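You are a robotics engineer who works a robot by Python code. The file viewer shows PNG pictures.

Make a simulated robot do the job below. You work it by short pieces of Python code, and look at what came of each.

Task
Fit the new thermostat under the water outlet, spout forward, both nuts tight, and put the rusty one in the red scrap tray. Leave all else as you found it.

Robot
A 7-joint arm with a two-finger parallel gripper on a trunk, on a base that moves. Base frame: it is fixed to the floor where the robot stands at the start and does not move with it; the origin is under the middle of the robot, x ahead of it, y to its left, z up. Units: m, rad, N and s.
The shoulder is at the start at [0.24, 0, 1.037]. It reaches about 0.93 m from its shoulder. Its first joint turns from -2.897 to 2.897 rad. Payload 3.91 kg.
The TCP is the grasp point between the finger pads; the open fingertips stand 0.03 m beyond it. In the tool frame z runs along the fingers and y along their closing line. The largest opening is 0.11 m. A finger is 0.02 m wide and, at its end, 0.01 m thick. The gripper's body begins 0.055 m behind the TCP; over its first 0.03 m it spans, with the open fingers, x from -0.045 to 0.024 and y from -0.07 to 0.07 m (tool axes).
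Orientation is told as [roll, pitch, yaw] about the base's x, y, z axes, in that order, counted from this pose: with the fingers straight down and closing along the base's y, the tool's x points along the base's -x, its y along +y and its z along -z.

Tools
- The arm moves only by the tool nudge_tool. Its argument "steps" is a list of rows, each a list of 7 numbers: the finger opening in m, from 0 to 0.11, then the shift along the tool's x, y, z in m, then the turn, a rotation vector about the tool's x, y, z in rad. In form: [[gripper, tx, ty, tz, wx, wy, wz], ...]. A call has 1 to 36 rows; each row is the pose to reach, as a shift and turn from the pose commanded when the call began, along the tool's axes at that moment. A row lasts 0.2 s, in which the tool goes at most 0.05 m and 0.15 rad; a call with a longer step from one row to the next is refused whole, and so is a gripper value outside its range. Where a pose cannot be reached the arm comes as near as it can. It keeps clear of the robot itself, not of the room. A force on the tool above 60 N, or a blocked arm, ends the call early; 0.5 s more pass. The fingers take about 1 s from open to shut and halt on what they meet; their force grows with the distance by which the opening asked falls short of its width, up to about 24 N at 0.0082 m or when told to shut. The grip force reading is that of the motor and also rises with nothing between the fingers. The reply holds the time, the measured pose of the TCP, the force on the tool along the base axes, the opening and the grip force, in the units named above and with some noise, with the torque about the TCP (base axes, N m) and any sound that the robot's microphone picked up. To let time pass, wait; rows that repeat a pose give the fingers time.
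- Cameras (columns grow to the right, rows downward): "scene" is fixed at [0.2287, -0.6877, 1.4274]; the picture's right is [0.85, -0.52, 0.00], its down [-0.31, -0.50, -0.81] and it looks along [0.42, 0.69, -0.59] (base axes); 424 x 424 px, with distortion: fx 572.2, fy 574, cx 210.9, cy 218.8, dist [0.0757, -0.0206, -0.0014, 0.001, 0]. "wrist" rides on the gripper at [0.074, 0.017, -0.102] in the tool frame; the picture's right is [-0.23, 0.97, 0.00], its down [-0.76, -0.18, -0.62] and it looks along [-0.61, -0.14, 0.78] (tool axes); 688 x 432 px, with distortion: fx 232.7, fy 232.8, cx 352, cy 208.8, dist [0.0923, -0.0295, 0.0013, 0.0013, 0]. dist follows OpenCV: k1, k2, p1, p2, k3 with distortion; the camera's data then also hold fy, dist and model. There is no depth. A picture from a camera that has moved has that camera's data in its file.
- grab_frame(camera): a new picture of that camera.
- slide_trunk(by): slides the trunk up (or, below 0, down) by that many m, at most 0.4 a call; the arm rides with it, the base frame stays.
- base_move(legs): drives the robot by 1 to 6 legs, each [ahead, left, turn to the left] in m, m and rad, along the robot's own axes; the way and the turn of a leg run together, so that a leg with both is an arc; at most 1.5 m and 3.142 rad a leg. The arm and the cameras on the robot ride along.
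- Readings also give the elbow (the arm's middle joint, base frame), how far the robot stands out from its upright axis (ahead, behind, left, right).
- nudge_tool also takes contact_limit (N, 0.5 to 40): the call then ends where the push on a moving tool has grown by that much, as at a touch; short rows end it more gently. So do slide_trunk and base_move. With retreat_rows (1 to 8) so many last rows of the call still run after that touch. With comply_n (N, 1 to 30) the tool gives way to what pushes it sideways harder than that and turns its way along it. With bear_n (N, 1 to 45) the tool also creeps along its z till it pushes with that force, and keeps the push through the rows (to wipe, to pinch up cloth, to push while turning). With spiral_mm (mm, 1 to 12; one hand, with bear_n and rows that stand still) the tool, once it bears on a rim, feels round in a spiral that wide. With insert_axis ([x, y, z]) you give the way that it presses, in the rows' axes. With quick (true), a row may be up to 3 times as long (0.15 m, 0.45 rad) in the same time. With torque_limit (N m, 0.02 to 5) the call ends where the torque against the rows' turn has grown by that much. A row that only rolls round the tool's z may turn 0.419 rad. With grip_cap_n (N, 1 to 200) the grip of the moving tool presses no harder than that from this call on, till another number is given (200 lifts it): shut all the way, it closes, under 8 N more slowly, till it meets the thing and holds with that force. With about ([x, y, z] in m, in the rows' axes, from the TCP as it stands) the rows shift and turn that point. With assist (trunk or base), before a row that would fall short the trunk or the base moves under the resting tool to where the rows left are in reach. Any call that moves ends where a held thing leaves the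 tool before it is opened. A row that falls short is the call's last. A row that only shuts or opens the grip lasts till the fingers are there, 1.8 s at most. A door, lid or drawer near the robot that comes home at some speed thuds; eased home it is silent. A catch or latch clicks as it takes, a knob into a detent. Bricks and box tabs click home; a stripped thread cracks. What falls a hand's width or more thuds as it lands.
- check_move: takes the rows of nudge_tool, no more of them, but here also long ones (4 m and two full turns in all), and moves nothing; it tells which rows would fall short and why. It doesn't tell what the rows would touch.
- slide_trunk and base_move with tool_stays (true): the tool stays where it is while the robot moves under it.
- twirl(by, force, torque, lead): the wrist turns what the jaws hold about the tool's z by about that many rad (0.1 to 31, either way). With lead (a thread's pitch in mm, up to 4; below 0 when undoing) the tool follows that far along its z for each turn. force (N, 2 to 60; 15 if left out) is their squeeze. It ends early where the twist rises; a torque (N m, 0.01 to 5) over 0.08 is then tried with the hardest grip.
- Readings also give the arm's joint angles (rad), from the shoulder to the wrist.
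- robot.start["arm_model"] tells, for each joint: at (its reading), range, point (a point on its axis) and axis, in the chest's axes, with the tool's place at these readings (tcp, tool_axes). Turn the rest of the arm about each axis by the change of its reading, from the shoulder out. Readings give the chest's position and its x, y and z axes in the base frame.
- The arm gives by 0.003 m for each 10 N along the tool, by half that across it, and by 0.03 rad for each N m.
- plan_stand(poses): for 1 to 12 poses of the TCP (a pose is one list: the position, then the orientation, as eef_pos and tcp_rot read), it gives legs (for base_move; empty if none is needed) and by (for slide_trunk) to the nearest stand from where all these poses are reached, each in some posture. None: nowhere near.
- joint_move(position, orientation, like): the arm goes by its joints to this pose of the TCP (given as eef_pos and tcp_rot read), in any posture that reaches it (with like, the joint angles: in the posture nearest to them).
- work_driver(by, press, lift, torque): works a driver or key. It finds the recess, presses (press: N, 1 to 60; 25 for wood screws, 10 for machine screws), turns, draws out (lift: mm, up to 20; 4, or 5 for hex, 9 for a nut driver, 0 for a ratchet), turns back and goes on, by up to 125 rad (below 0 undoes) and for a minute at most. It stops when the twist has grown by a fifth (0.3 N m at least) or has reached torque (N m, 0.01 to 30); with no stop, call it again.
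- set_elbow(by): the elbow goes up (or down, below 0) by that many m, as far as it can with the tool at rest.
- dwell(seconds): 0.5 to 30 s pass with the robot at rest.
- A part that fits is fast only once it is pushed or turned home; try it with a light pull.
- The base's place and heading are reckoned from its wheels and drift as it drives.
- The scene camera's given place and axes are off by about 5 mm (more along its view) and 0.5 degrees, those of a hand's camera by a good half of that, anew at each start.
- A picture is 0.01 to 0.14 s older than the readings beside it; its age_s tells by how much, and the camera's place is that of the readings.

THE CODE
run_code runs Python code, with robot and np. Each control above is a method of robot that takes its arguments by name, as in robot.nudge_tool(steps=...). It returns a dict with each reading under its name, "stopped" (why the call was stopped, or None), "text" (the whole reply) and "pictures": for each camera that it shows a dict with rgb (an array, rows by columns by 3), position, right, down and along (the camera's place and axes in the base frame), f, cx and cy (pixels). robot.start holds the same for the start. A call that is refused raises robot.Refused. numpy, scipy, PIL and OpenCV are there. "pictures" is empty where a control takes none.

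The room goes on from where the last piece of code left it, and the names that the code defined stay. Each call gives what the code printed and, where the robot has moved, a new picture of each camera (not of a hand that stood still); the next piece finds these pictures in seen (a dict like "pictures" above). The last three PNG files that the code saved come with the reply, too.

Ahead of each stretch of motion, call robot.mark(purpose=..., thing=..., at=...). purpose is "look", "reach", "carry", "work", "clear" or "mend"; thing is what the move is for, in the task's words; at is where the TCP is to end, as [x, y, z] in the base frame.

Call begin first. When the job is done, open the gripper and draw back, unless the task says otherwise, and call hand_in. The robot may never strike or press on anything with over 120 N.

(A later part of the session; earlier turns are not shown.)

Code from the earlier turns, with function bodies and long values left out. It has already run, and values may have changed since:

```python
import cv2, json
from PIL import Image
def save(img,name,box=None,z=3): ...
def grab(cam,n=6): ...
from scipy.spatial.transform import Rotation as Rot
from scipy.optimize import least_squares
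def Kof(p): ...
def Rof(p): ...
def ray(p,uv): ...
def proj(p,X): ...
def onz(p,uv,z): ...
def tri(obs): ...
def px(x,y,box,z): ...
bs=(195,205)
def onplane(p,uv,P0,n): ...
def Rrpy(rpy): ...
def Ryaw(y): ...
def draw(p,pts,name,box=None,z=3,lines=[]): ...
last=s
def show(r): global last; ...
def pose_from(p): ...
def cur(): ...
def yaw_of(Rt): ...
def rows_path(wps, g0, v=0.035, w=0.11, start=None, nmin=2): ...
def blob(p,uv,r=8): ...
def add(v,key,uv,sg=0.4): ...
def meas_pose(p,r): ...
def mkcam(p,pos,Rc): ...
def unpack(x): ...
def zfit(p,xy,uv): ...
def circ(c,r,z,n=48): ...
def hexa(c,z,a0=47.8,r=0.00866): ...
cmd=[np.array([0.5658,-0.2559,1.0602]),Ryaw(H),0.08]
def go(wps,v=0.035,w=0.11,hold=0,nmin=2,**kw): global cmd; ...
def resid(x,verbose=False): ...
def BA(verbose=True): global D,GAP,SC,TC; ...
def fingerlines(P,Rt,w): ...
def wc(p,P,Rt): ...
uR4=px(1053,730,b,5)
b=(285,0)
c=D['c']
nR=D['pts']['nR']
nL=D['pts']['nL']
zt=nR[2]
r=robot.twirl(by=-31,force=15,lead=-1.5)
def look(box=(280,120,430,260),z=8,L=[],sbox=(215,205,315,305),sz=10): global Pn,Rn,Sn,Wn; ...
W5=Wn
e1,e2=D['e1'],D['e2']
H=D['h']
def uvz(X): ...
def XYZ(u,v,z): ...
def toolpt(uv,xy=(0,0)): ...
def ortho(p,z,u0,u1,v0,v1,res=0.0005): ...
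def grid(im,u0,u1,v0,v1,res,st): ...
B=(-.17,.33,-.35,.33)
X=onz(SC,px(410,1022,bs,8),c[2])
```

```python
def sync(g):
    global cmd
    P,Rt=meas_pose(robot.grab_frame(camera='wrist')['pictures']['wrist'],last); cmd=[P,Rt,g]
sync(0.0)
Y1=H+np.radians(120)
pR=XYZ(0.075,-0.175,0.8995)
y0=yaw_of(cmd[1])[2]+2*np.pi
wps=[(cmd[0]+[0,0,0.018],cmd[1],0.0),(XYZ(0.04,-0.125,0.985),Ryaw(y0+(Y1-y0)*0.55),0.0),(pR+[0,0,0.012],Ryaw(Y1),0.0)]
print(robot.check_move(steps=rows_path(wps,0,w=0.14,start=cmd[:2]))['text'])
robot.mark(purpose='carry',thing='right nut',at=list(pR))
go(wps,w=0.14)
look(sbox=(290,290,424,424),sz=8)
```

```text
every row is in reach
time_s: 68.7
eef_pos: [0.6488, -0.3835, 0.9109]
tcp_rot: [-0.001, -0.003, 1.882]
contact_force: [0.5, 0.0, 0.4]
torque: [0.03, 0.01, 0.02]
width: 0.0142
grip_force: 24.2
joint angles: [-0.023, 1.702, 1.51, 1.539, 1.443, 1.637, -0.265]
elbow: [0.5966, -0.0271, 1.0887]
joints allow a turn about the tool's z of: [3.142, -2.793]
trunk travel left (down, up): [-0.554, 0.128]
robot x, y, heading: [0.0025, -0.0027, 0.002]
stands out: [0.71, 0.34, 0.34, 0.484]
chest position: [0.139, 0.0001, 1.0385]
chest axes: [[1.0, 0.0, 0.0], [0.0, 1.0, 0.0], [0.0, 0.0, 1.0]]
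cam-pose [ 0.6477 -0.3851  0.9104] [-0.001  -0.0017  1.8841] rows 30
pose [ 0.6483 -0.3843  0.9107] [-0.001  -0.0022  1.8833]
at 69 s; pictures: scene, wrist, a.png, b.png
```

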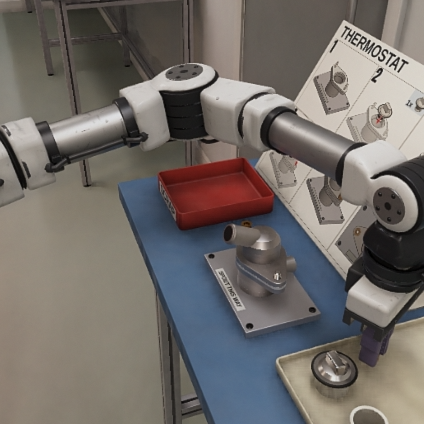

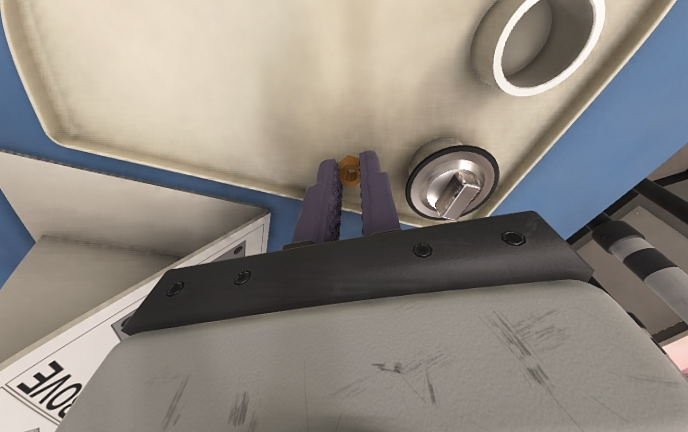

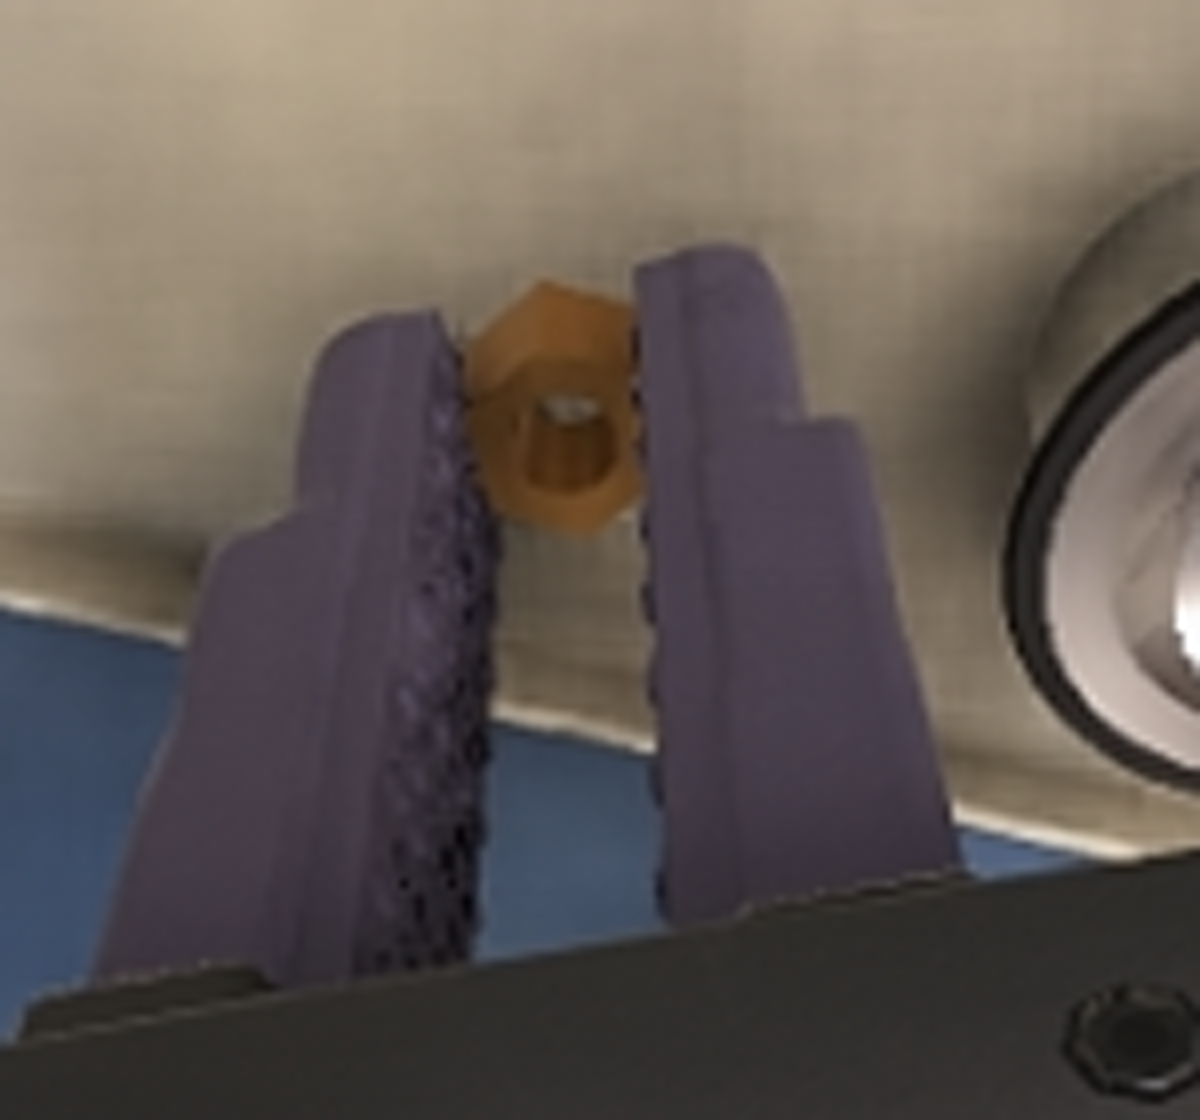

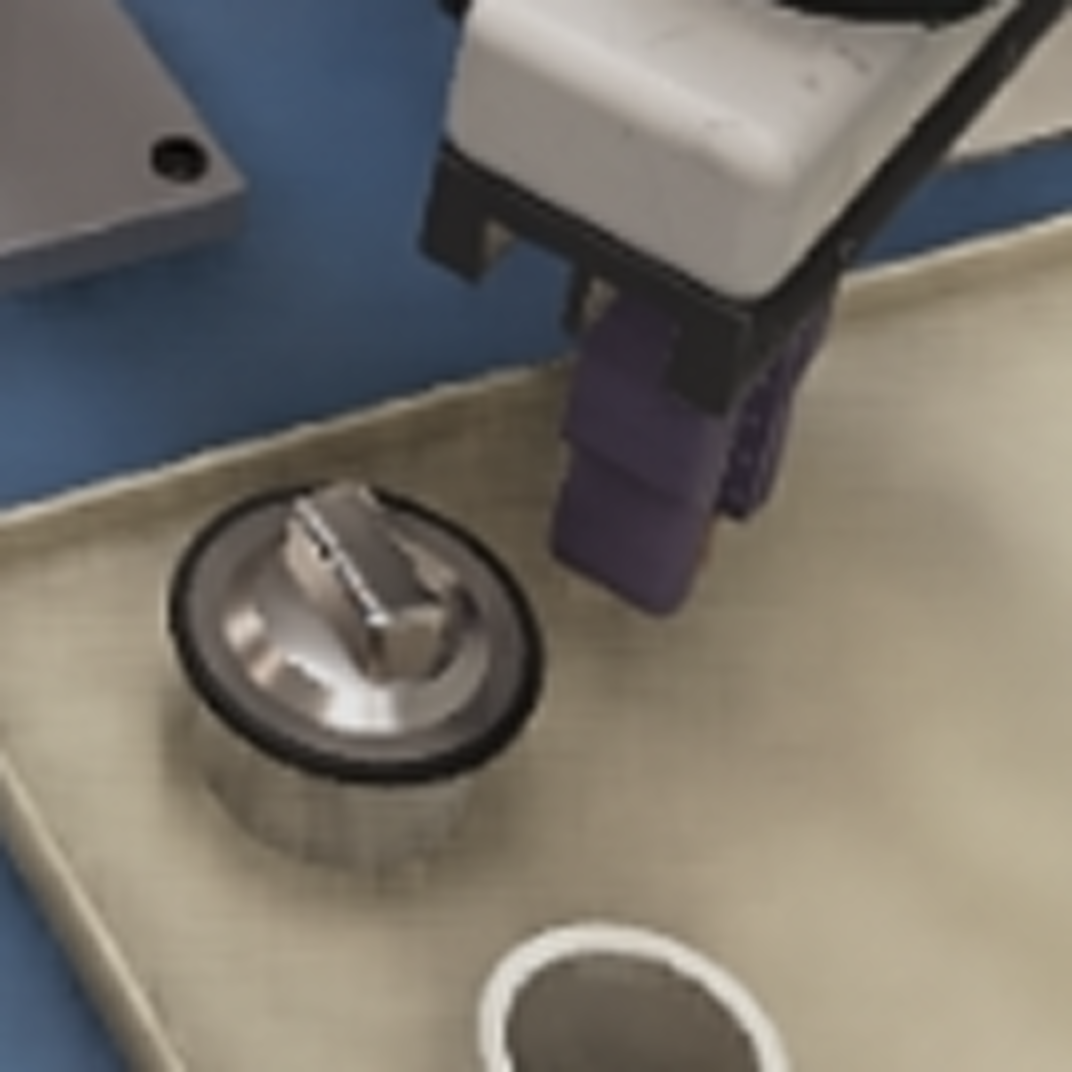

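```python
W6=Wn;S6=Sn
def down(fast,slow,limit=2.5,step=0.001,shift=(0,0,0),**kw):
    # straight down: 'fast' m briskly, then 'slow' m in short rows, ending at a touch
    global cmd
    n=int(np.ceil(fast/0.005)); zs=list(np.linspace(0,fast,n+1)[1:])+list(fast+np.arange(1,int(round(slow/step))+1)*step)
    rows=[[cmd[2]]+list(map(float,cmd[1].T@(np.array([0,0,-z])+np.array(shift))))+[0,0,0] for z in zs]
    r=robot.nudge_tool(steps=rows,contact_limit=limit,**kw); show(r)
    if r['stopped'] is None: cmd=[cmd[0]+np.array(shift)-[0,0,zs[-1]],cmd[1],cmd[2]]
    else:
        P,Rt=meas_pose(robot.grab_frame(camera='wrist')['pictures']['wrist'],r)
        cmd=[np.r_[(cmd[0]+np.array(shift))[:2],P[2]-0.0003*max(0,r['contact_force'][2])],cmd[1],cmd[2]]
    print('cmd',cmd[0]); return r
down(0.007,0.011)
look(sbox=(290,290,424,424),sz=8)
```

```text
time_s: 71.3
eef_pos: [0.651, -0.3831, 0.8978]
tcp_rot: [-0.001, -0.003, 1.884]
contact_force: [-0.5, 1.2, 0.0]
torque: [0.0, -0.02, -0.01]
width: 0.0142
grip_force: 24.2
joint angles: [-0.024, 1.688, 1.525, 1.545, 1.456, 1.621, -0.267]
elbow: [0.5974, -0.0256, 1.0823]
joints allow a turn about the tool's z of: [3.142, -2.793]
trunk travel left (down, up): [-0.553, 0.129]
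robot x, y, heading: [0.0025, -0.0027, 0.002]
stands out: [0.71, 0.34, 0.34, 0.484]
chest position: [0.139, 0.0001, 1.0384]
chest axes: [[1.0, 0.0, 0.0], [0.0, 1.0, 0.0], [0.0, 0.0, 1.0]]
stopped in row 11: the force on the tool changed by as much as was asked; the commanded pose now lies on the row's line, as far along as the tool got
cmd [ 0.6489 -0.3835  0.898 ]
pose [ 0.65   -0.3831  0.898 ] [-0.0013 -0.0022  1.8834]
at 71 s; pictures: scene, wrist, a.png, b.png
```

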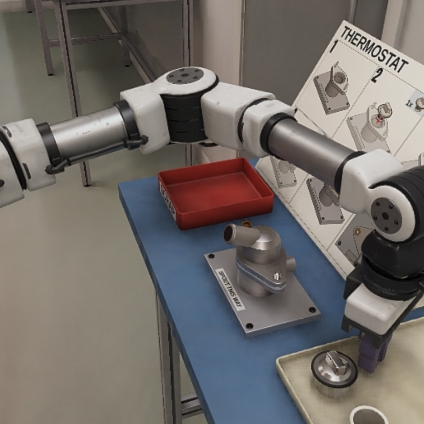

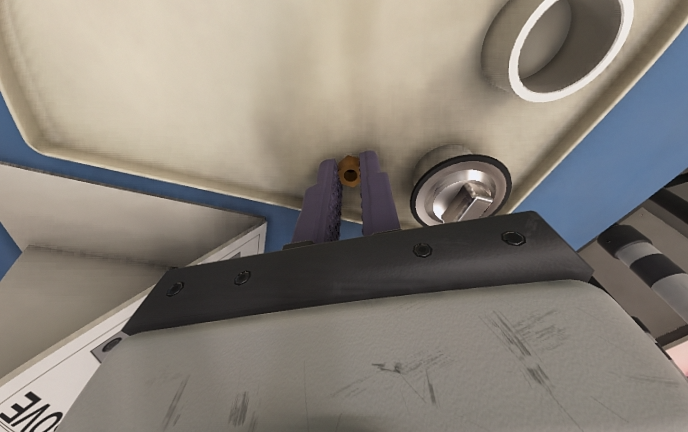

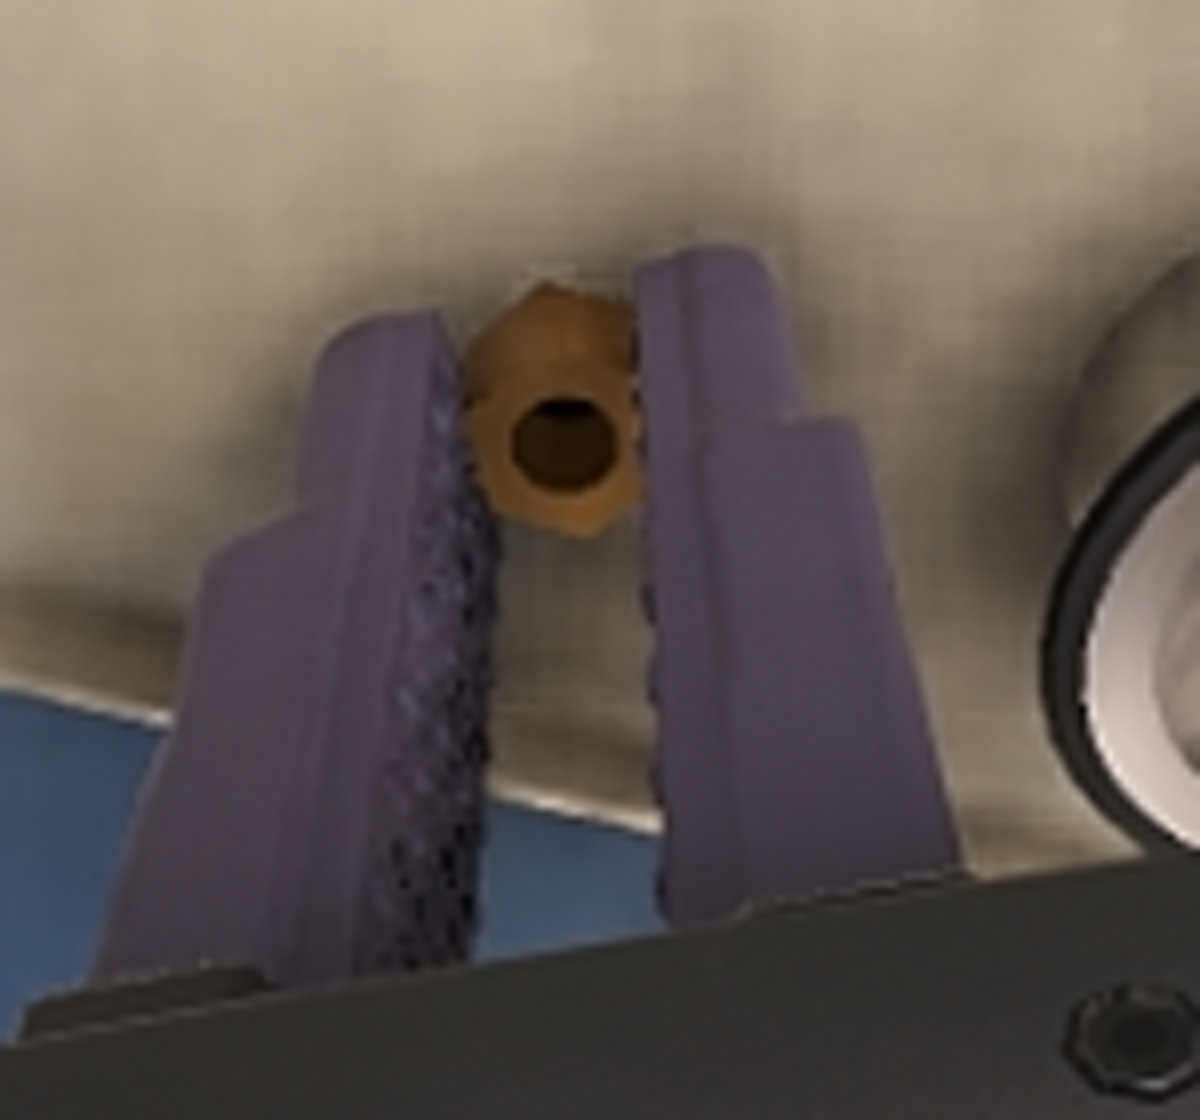

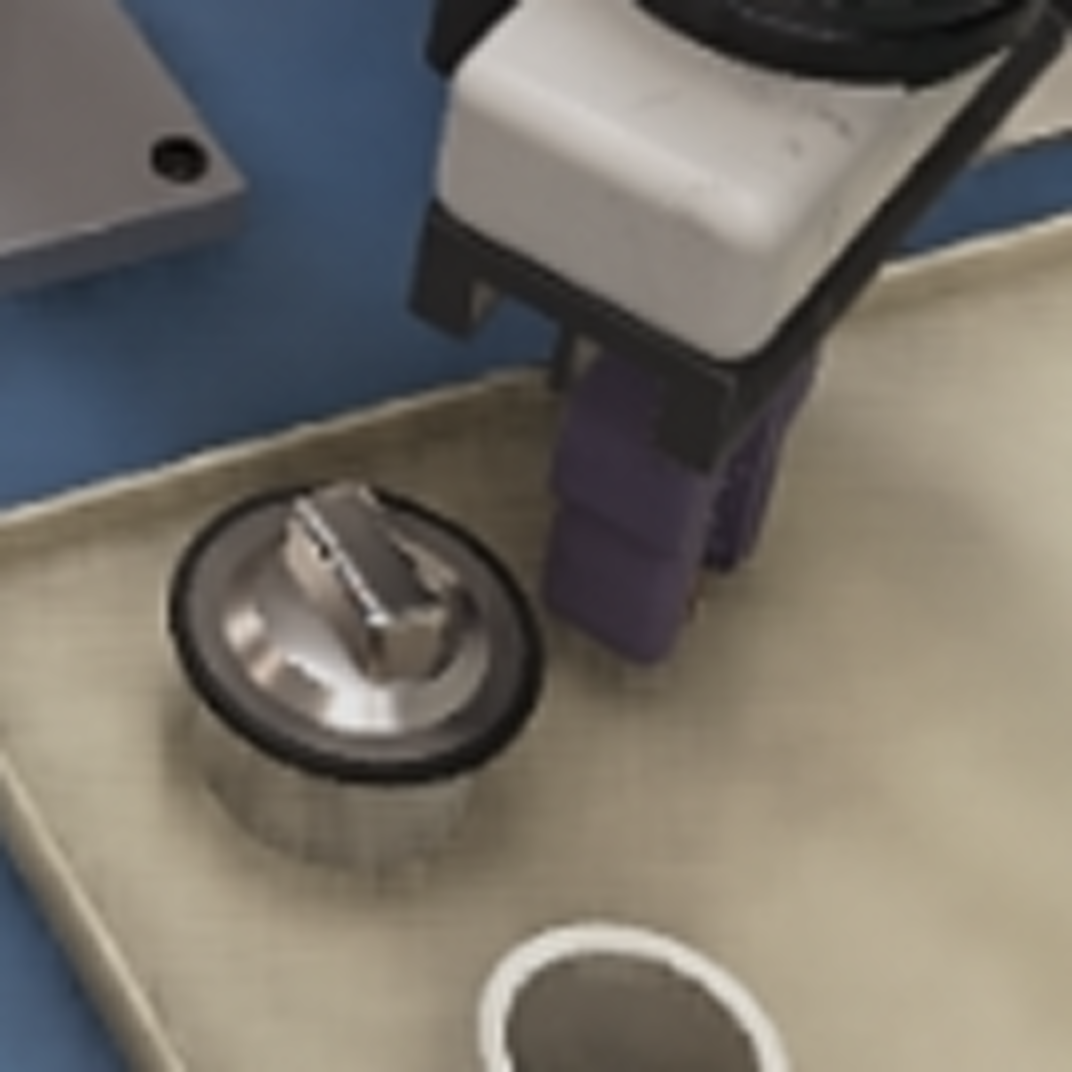

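```python
W7=Wn
def grip(g,n=1,**kw):
    r=robot.nudge_tool(steps=[[g,0,0,0,0,0,0]]*n,**kw); cmd[2]=g
    global last; last=r
    print('grip',{k:r.get(k) for k in('width','grip_force','contact_force','torque','eef_pos','stopped')}); return r
restR=np.array([0.6493,-0.3834,0.898])
robot.mark(purpose='clear',thing='right nut',at=list(cmd[0]+[0,0,0.03]))
grip(0.024)
robot.mark(purpose='reach',thing='left nut',at=[nL[0],nL[1],0.959])
wps=[(cmd[0]+[0,0,0.025],cmd[1],0.024),(XYZ(0.055,-0.10,1.005),Ryaw(H+1.25),0.024),(XYZ(0.02,0.03,1.015),Ryaw(H+0.35),0.024),(np.r_[nL[:2],0.98],Ryaw(H),0.024)]
go(wps,w=0.14)
look(box=(200,60,430,260),z=5,L=[hexa(nL,zt),hexa(nL,zt-.012),circ(nR,.004,0.9353)])
```

```text
grip {'width': 0.0242, 'grip_force': 0.1, 'contact_force': [1.1, 0.3, -0.1], 'torque': [-0.02, -0.03, 0.0], 'eef_pos': [0.651, -0.3831, 0.8978], 'stopped': None}
time_s: 77.6
eef_pos: [0.626, -0.1421, 0.9805]
tcp_rot: [-0.001, -0.002, -0.211]
contact_force: [0.6, 0.4, -0.4]
torque: [0.0, 0.0, 0.01]
width: 0.0242
grip_force: 0.0
joint angles: [-0.707, 1.785, 1.295, 2.046, 1.253, 1.709, 1.962]
elbow: [0.53, 0.2018, 1.1244]
joints allow a turn about the tool's z of: [1.047, -5.061]
trunk travel left (down, up): [-0.553, 0.129]
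robot x, y, heading: [0.0025, -0.0027, 0.002]
stands out: [0.672, 0.34, 0.34, 0.34]
chest position: [0.1389, 0.0001, 1.0385]
chest axes: [[1.0, 0.0, 0.0001], [0.0, 1.0, 0.0], [-0.0001, 0.0, 1.0]]
cam-pose [ 0.6244 -0.1432  0.9814] [-0.0021 -0.0014 -0.211 ] rows 25
pose [ 0.6252 -0.1426  0.981 ] [-0.0017 -0.0017 -0.211 ]
at 78 s; pictures: scene, wrist, a.png, b.png
```

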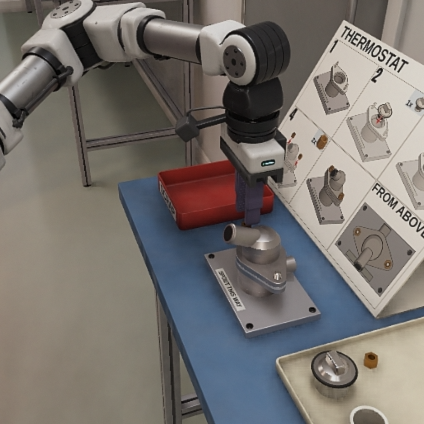

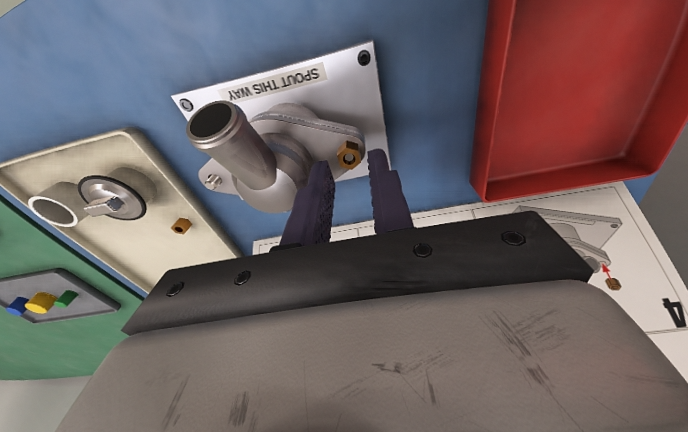

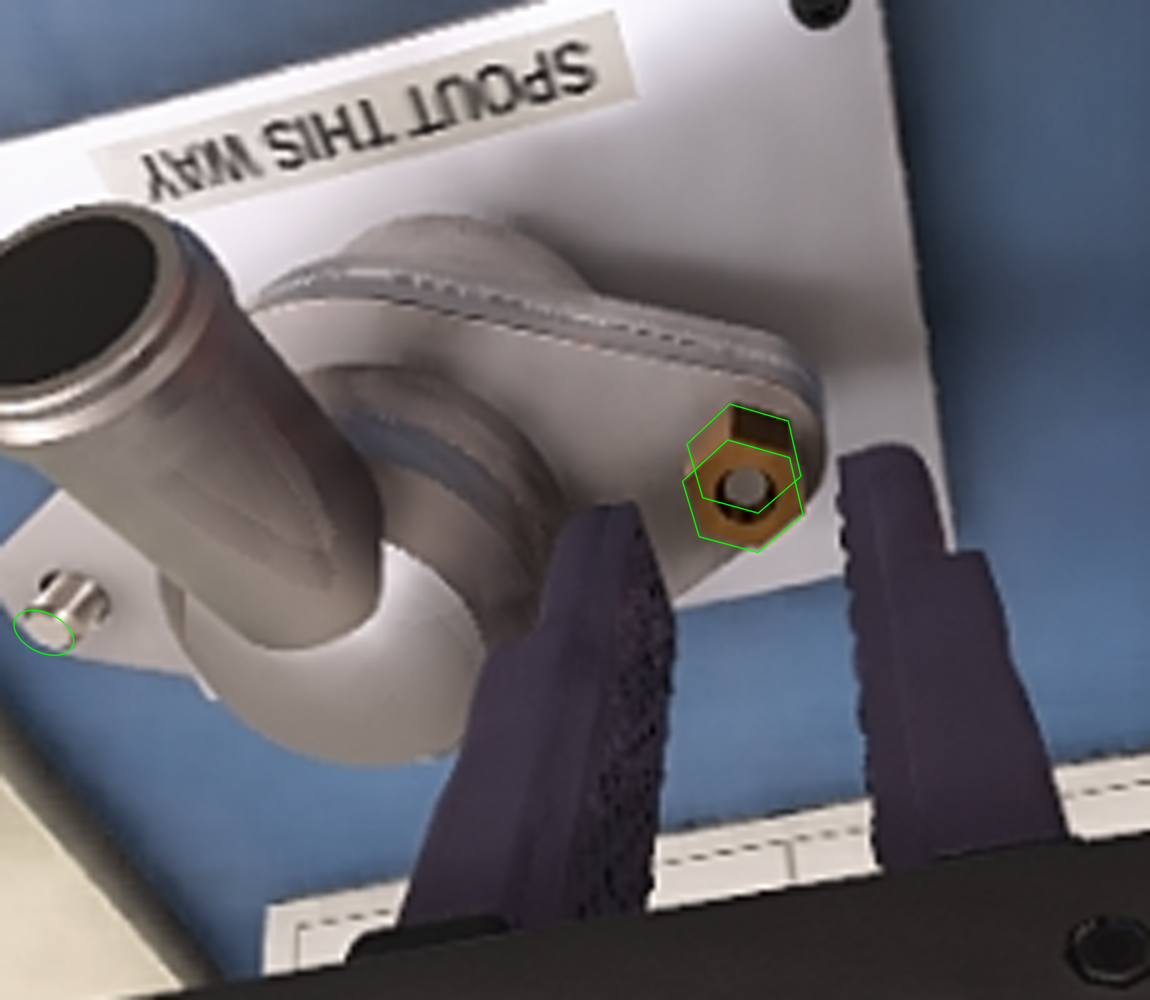

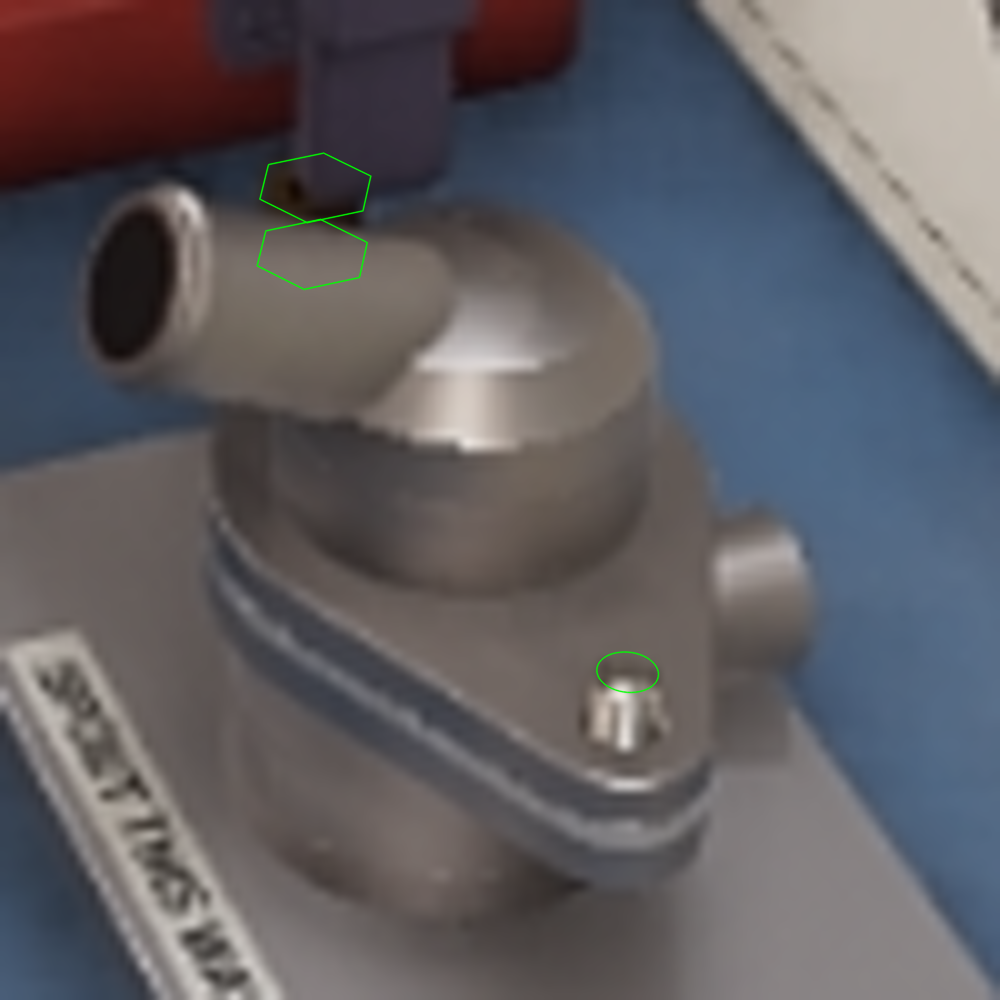

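```python
W8=Wn;S8=Sn
def vpose(p,P,Rt,pairs,sg=0.3):
    def f(x):
        q=wc(p,P+x[:3],Rot.from_rotvec(x[3:]).as_matrix()@Rt)
        return np.r_[np.concatenate([(proj(q,X)[0]-np.array(uv))/sg for X,uv in pairs]),x[:3]/0.0007,x[3:]/0.0012]
    r=least_squares(f,np.zeros(6),x_scale=1e-3); x=r.x
    print('vpose',P+x[:3],'res',np.round(r.fun[:-6]*sg,2))
    return P+x[:3],Rot.from_rotvec(x[3:]).as_matrix()@Rt
P8,R8=vpose(Wn,Pn,Rn,[(nL,px(743,496,(200,60),5)),(D['pts']['FL'],blob(Wn,proj(Wn,D['pts']['FL'])[0],11)[0])])
W8=wc(W8,P8,R8)
cmd[0]=P8
go([(np.r_[nL[:2],0.9585],Ryaw(H),0.024)],contact_limit=6)
look(L=[hexa(nL,zt),hexa(nL,zt-.012)])
```

```text
vpose [ 0.6254 -0.1429  0.9808] res [ 0.23 -0.03 -0.28  0.06]
time_s: 79.1
eef_pos: [0.6223, -0.1435, 0.9584]
tcp_rot: [-0.003, -0.004, -0.209]
contact_force: [0.1, 0.3, 0.8]
torque: [0.0, 0.04, 0.02]
width: 0.0242
grip_force: 0.1
joint angles: [-0.709, 1.758, 1.335, 2.075, 1.293, 1.679, 1.948]
elbow: [0.5325, 0.2056, 1.1137]
joints allow a turn about the tool's z of: [1.047, -5.061]
trunk travel left (down, up): [-0.553, 0.129]
robot x, y, heading: [0.0025, -0.0027, 0.002]
stands out: [0.67, 0.34, 0.34, 0.34]
chest position: [0.139, 0.0001, 1.0385]
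chest axes: [[1.0, 0.0, 0.0], [0.0, 1.0, 0.0], [0.0, 0.0, 1.0]]
cam-pose [ 0.6216 -0.1442  0.9598] [-0.0025 -0.0022 -0.2103] rows 2
pose [ 0.6219 -0.1438  0.9591] [-0.0027 -0.0029 -0.2098]
at 79 s; pictures: scene, wrist, a.png, b.png
```

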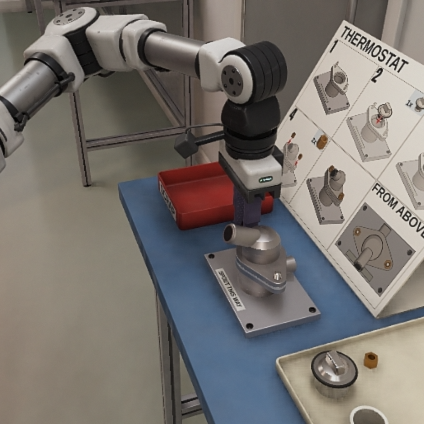

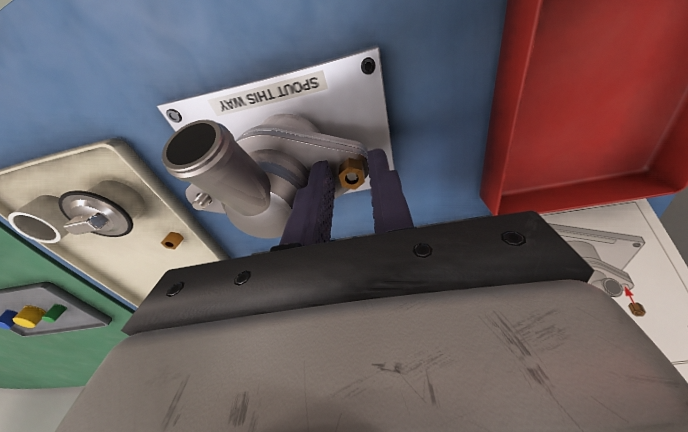

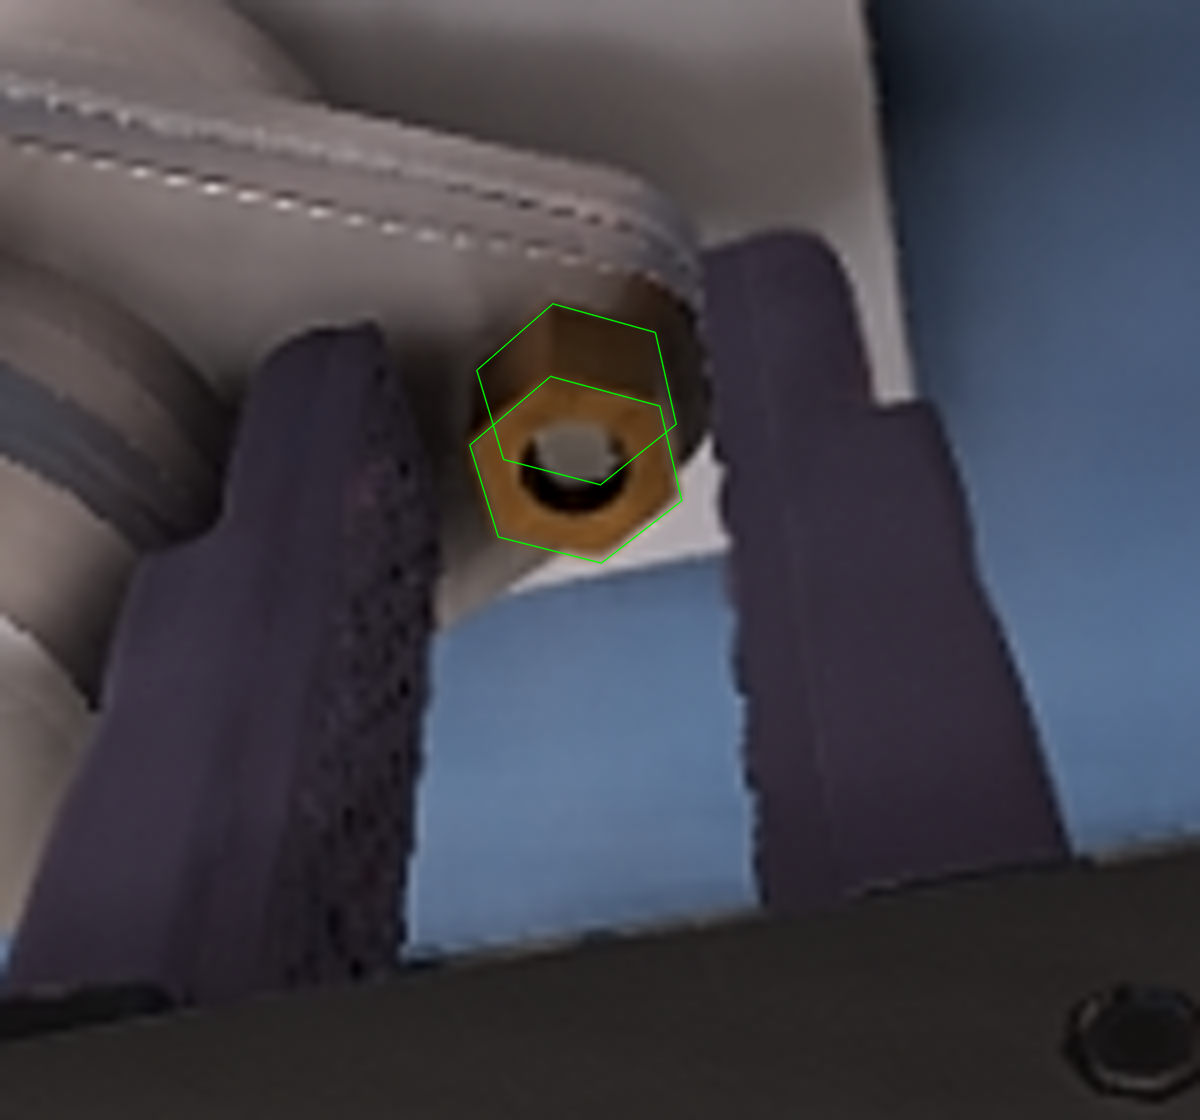

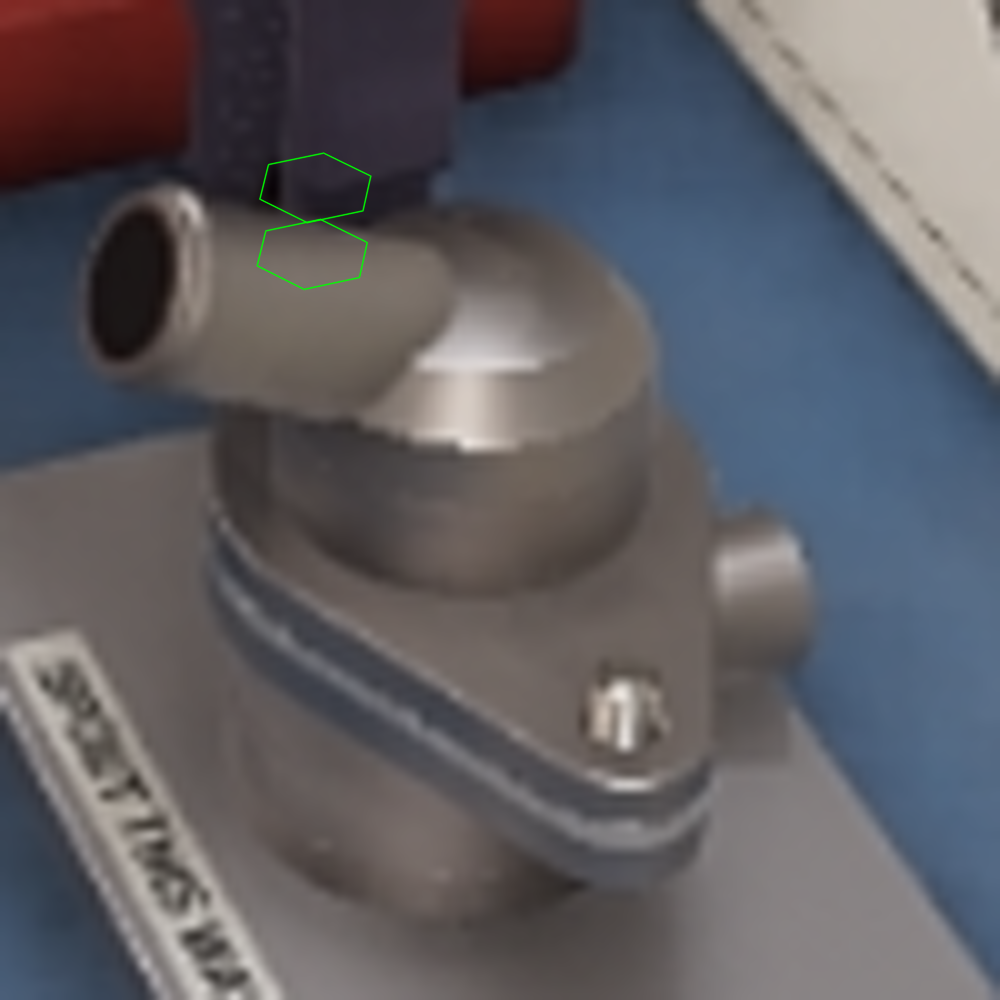

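```python
cmd[0]=np.array([0.6228,-0.1441,0.9588])
robot.mark(purpose='work',thing='left nut',at=[nL[0],nL[1],0.970])
go([(np.r_[nL[:2],0.9585],Ryaw(H),0.019)])
r=robot.twirl(by=-31,force=15,torque=1.5,lead=-1.5); show(r)
look()
```

```text
time_s: 79.8
eef_pos: [0.6228, -0.1444, 0.9577]
tcp_rot: [-0.003, -0.002, -0.209]
contact_force: [-0.4, 0.0, -0.8]
torque: [0.01, 0.02, -0.01]
width: 0.0216
grip_force: 0.1
joint angles: [-0.707, 1.758, 1.335, 2.072, 1.295, 1.679, 1.95]
elbow: [0.5325, 0.2056, 1.1137]
joints allow a turn about the tool's z of: [1.047, -5.061]
trunk travel left (down, up): [-0.553, 0.129]
robot x, y, heading: [0.0025, -0.0027, 0.002]
stands out: [0.671, 0.34, 0.34, 0.34]
chest position: [0.139, 0.0001, 1.0385]
chest axes: [[1.0, 0.0, 0.0], [0.0, 1.0, 0.0], [0.0, 0.0, 1.0]]
cam-pose [ 0.6246 -0.1444  0.9588] [-0.0027 -0.0032 -0.2083] rows 2
time_s: 133.8
eef_pos: [0.6235, -0.1429, 0.9683]
tcp_rot: [0.01, 0.003, -1.75]
contact_force: [-0.4, -0.4, -0.2]
torque: [0.01, 0.01, 0.02]
width: 0.0141
grip_force: 12.5
joint angles: [-0.761, 2.075, 1.48, 2.065, 1.091, 1.41, -2.681]
elbow: [0.4908, 0.1908, 1.2168]
trunk travel left (down, up): [-0.554, 0.129]
robot x, y, heading: [0.0025, -0.0027, 0.002]
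stands out: [0.682, 0.34, 0.34, 0.34]
chest position: [0.139, 0.0001, 1.0385]
chest axes: [[1.0, 0.0, 0.0], [0.0, 1.0, 0.0], [0.0, 0.0, 1.0]]
fingers rolled: -26.704
strokes: 9
stopped: it has come off its thread and is still held
pose [ 0.6231 -0.1441  0.9696] [ 0.0092  0.003  -1.7496]
at 134 s; pictures: scene, wrist, a.png, b.png
```

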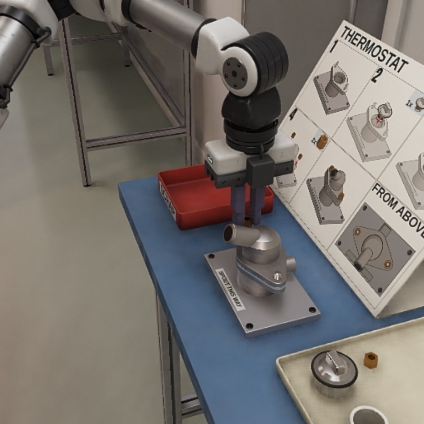

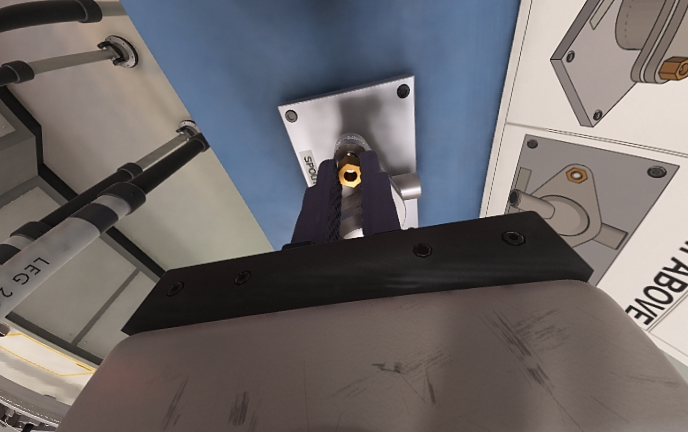

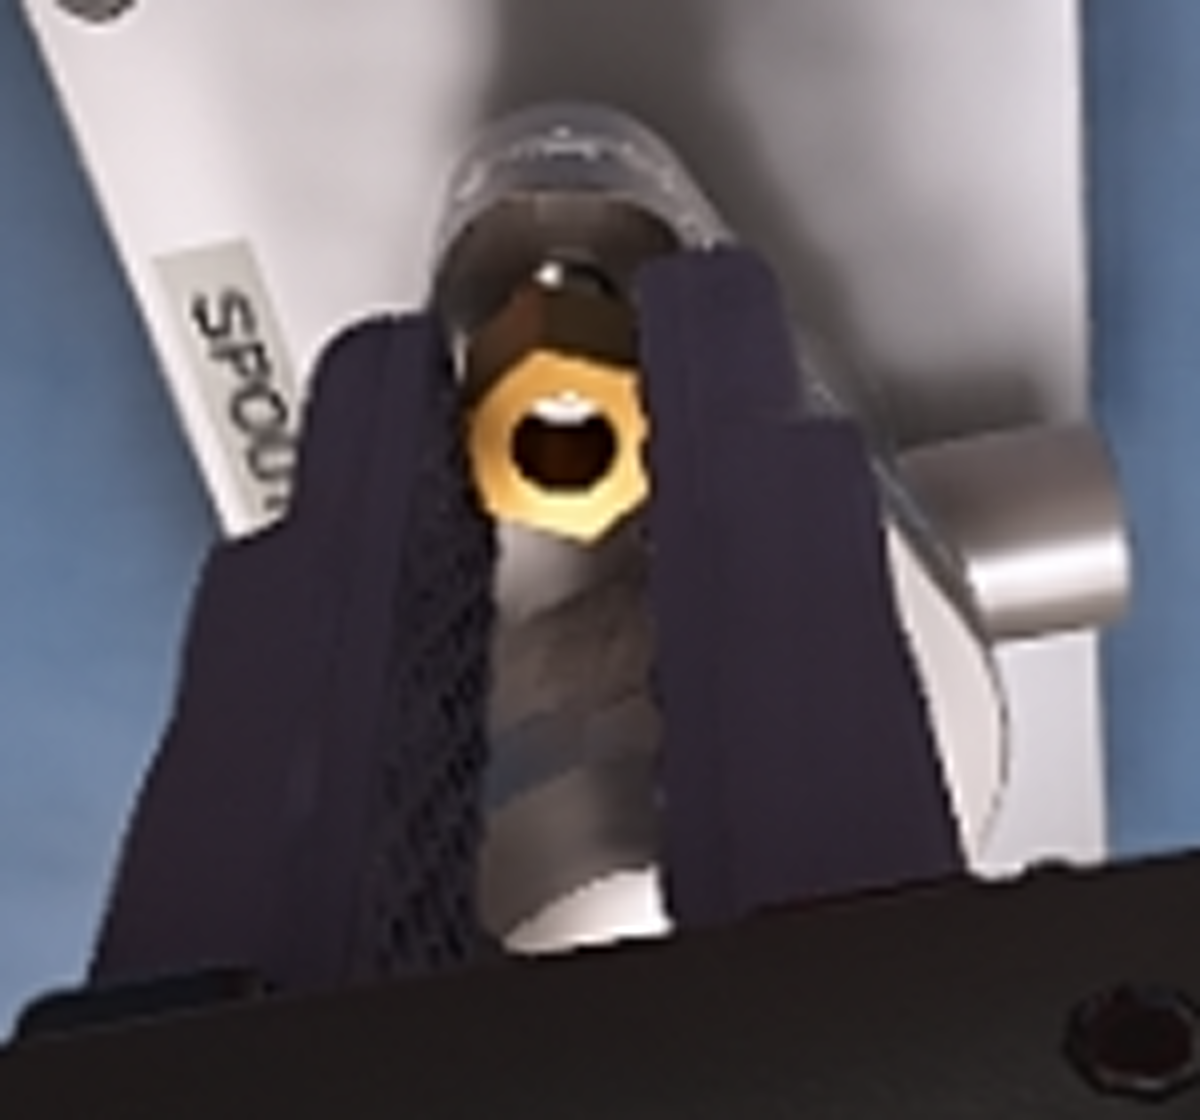

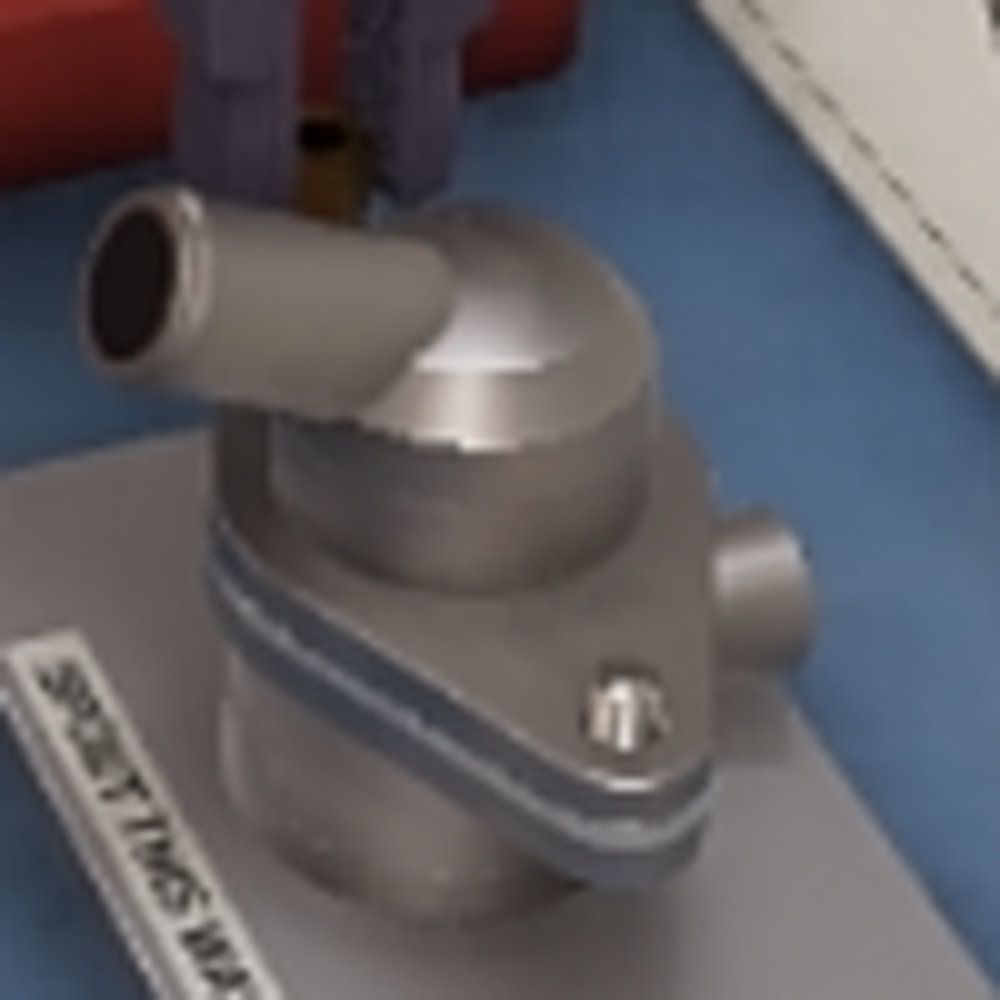

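```python
W9=Wn
sync(0.0)
pL=XYZ(0.075,-0.226,0.898)
y0=yaw_of(cmd[1])[2]+2*np.pi
wps=[(cmd[0]+[0,0,0.03],cmd[1],0.0),(XYZ(0.015,0.01,1.018),Ryaw(y0-0.4),0.0),(XYZ(0.06,-0.16,0.985),Ryaw(Y1+0.75),0.0),(pL+[0,0,0.011],Ryaw(Y1),0.0)]
print(robot.check_move(steps=rows_path(wps,0,w=0.14,start=cmd[:2]))['text'])
robot.mark(purpose='carry',thing='left nut',at=list(pL))
go(wps,w=0.14)
down(0.007,0.009)
look(sbox=(290,290,424,424),sz=8)
```

```text
every row is in reach
time_s: 139.5
eef_pos: [0.6383, -0.4325, 0.9083]
tcp_rot: [0.001, 0.002, 1.884]
contact_force: [0.7, 0.2, -0.3]
torque: [0.01, 0.01, 0.01]
width: 0.0141
grip_force: 23.9
joint angles: [0.11, 1.696, 1.524, 1.417, 1.45, 1.634, -0.276]
elbow: [0.589, -0.0741, 1.084]
joints allow a turn about the tool's z of: [3.142, -2.793]
trunk travel left (down, up): [-0.554, 0.129]
robot x, y, heading: [0.0025, -0.0027, 0.002]
stands out: [0.699, 0.34, 0.34, 0.532]
chest position: [0.1389, 0.0001, 1.0388]
chest axes: [[1.0, 0.0, 0.0001], [0.0, 1.0, 0.0], [-0.0001, 0.0, 1.0]]
cam-pose [ 0.638  -0.4329  0.9092] [0.0049 0.0021 1.8836] rows 26
time_s: 141.9
eef_pos: [0.639, -0.4324, 0.8978]
tcp_rot: [0.001, 0.002, 1.886]
contact_force: [0.3, -0.4, -0.5]
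torque: [-0.04, 0.0, -0.03]
width: 0.0141
grip_force: 23.8
joint angles: [0.11, 1.682, 1.536, 1.421, 1.461, 1.62, -0.279]
elbow: [0.5905, -0.072, 1.0792]
joints allow a turn about the tool's z of: [3.142, -2.793]
trunk travel left (down, up): [-0.554, 0.129]
robot x, y, heading: [0.0025, -0.0027, 0.002]
stands out: [0.7, 0.34, 0.34, 0.532]
chest position: [0.139, 0.0001, 1.0388]
chest axes: [[1.0, 0.0, 0.0], [0.0, 1.0, 0.0], [0.0, 0.0, 1.0]]
stopped in row 10: the force on the tool changed by as much as was asked; the commanded pose now lies on the row's line, as far along as the tool got
cmd [ 0.6382 -0.4334  0.8978]
pose [ 0.6384 -0.4325  0.8978] [0.0037 0.0013 1.8841]
at 142 s; pictures: scene, wrist, a.png, b.png
```

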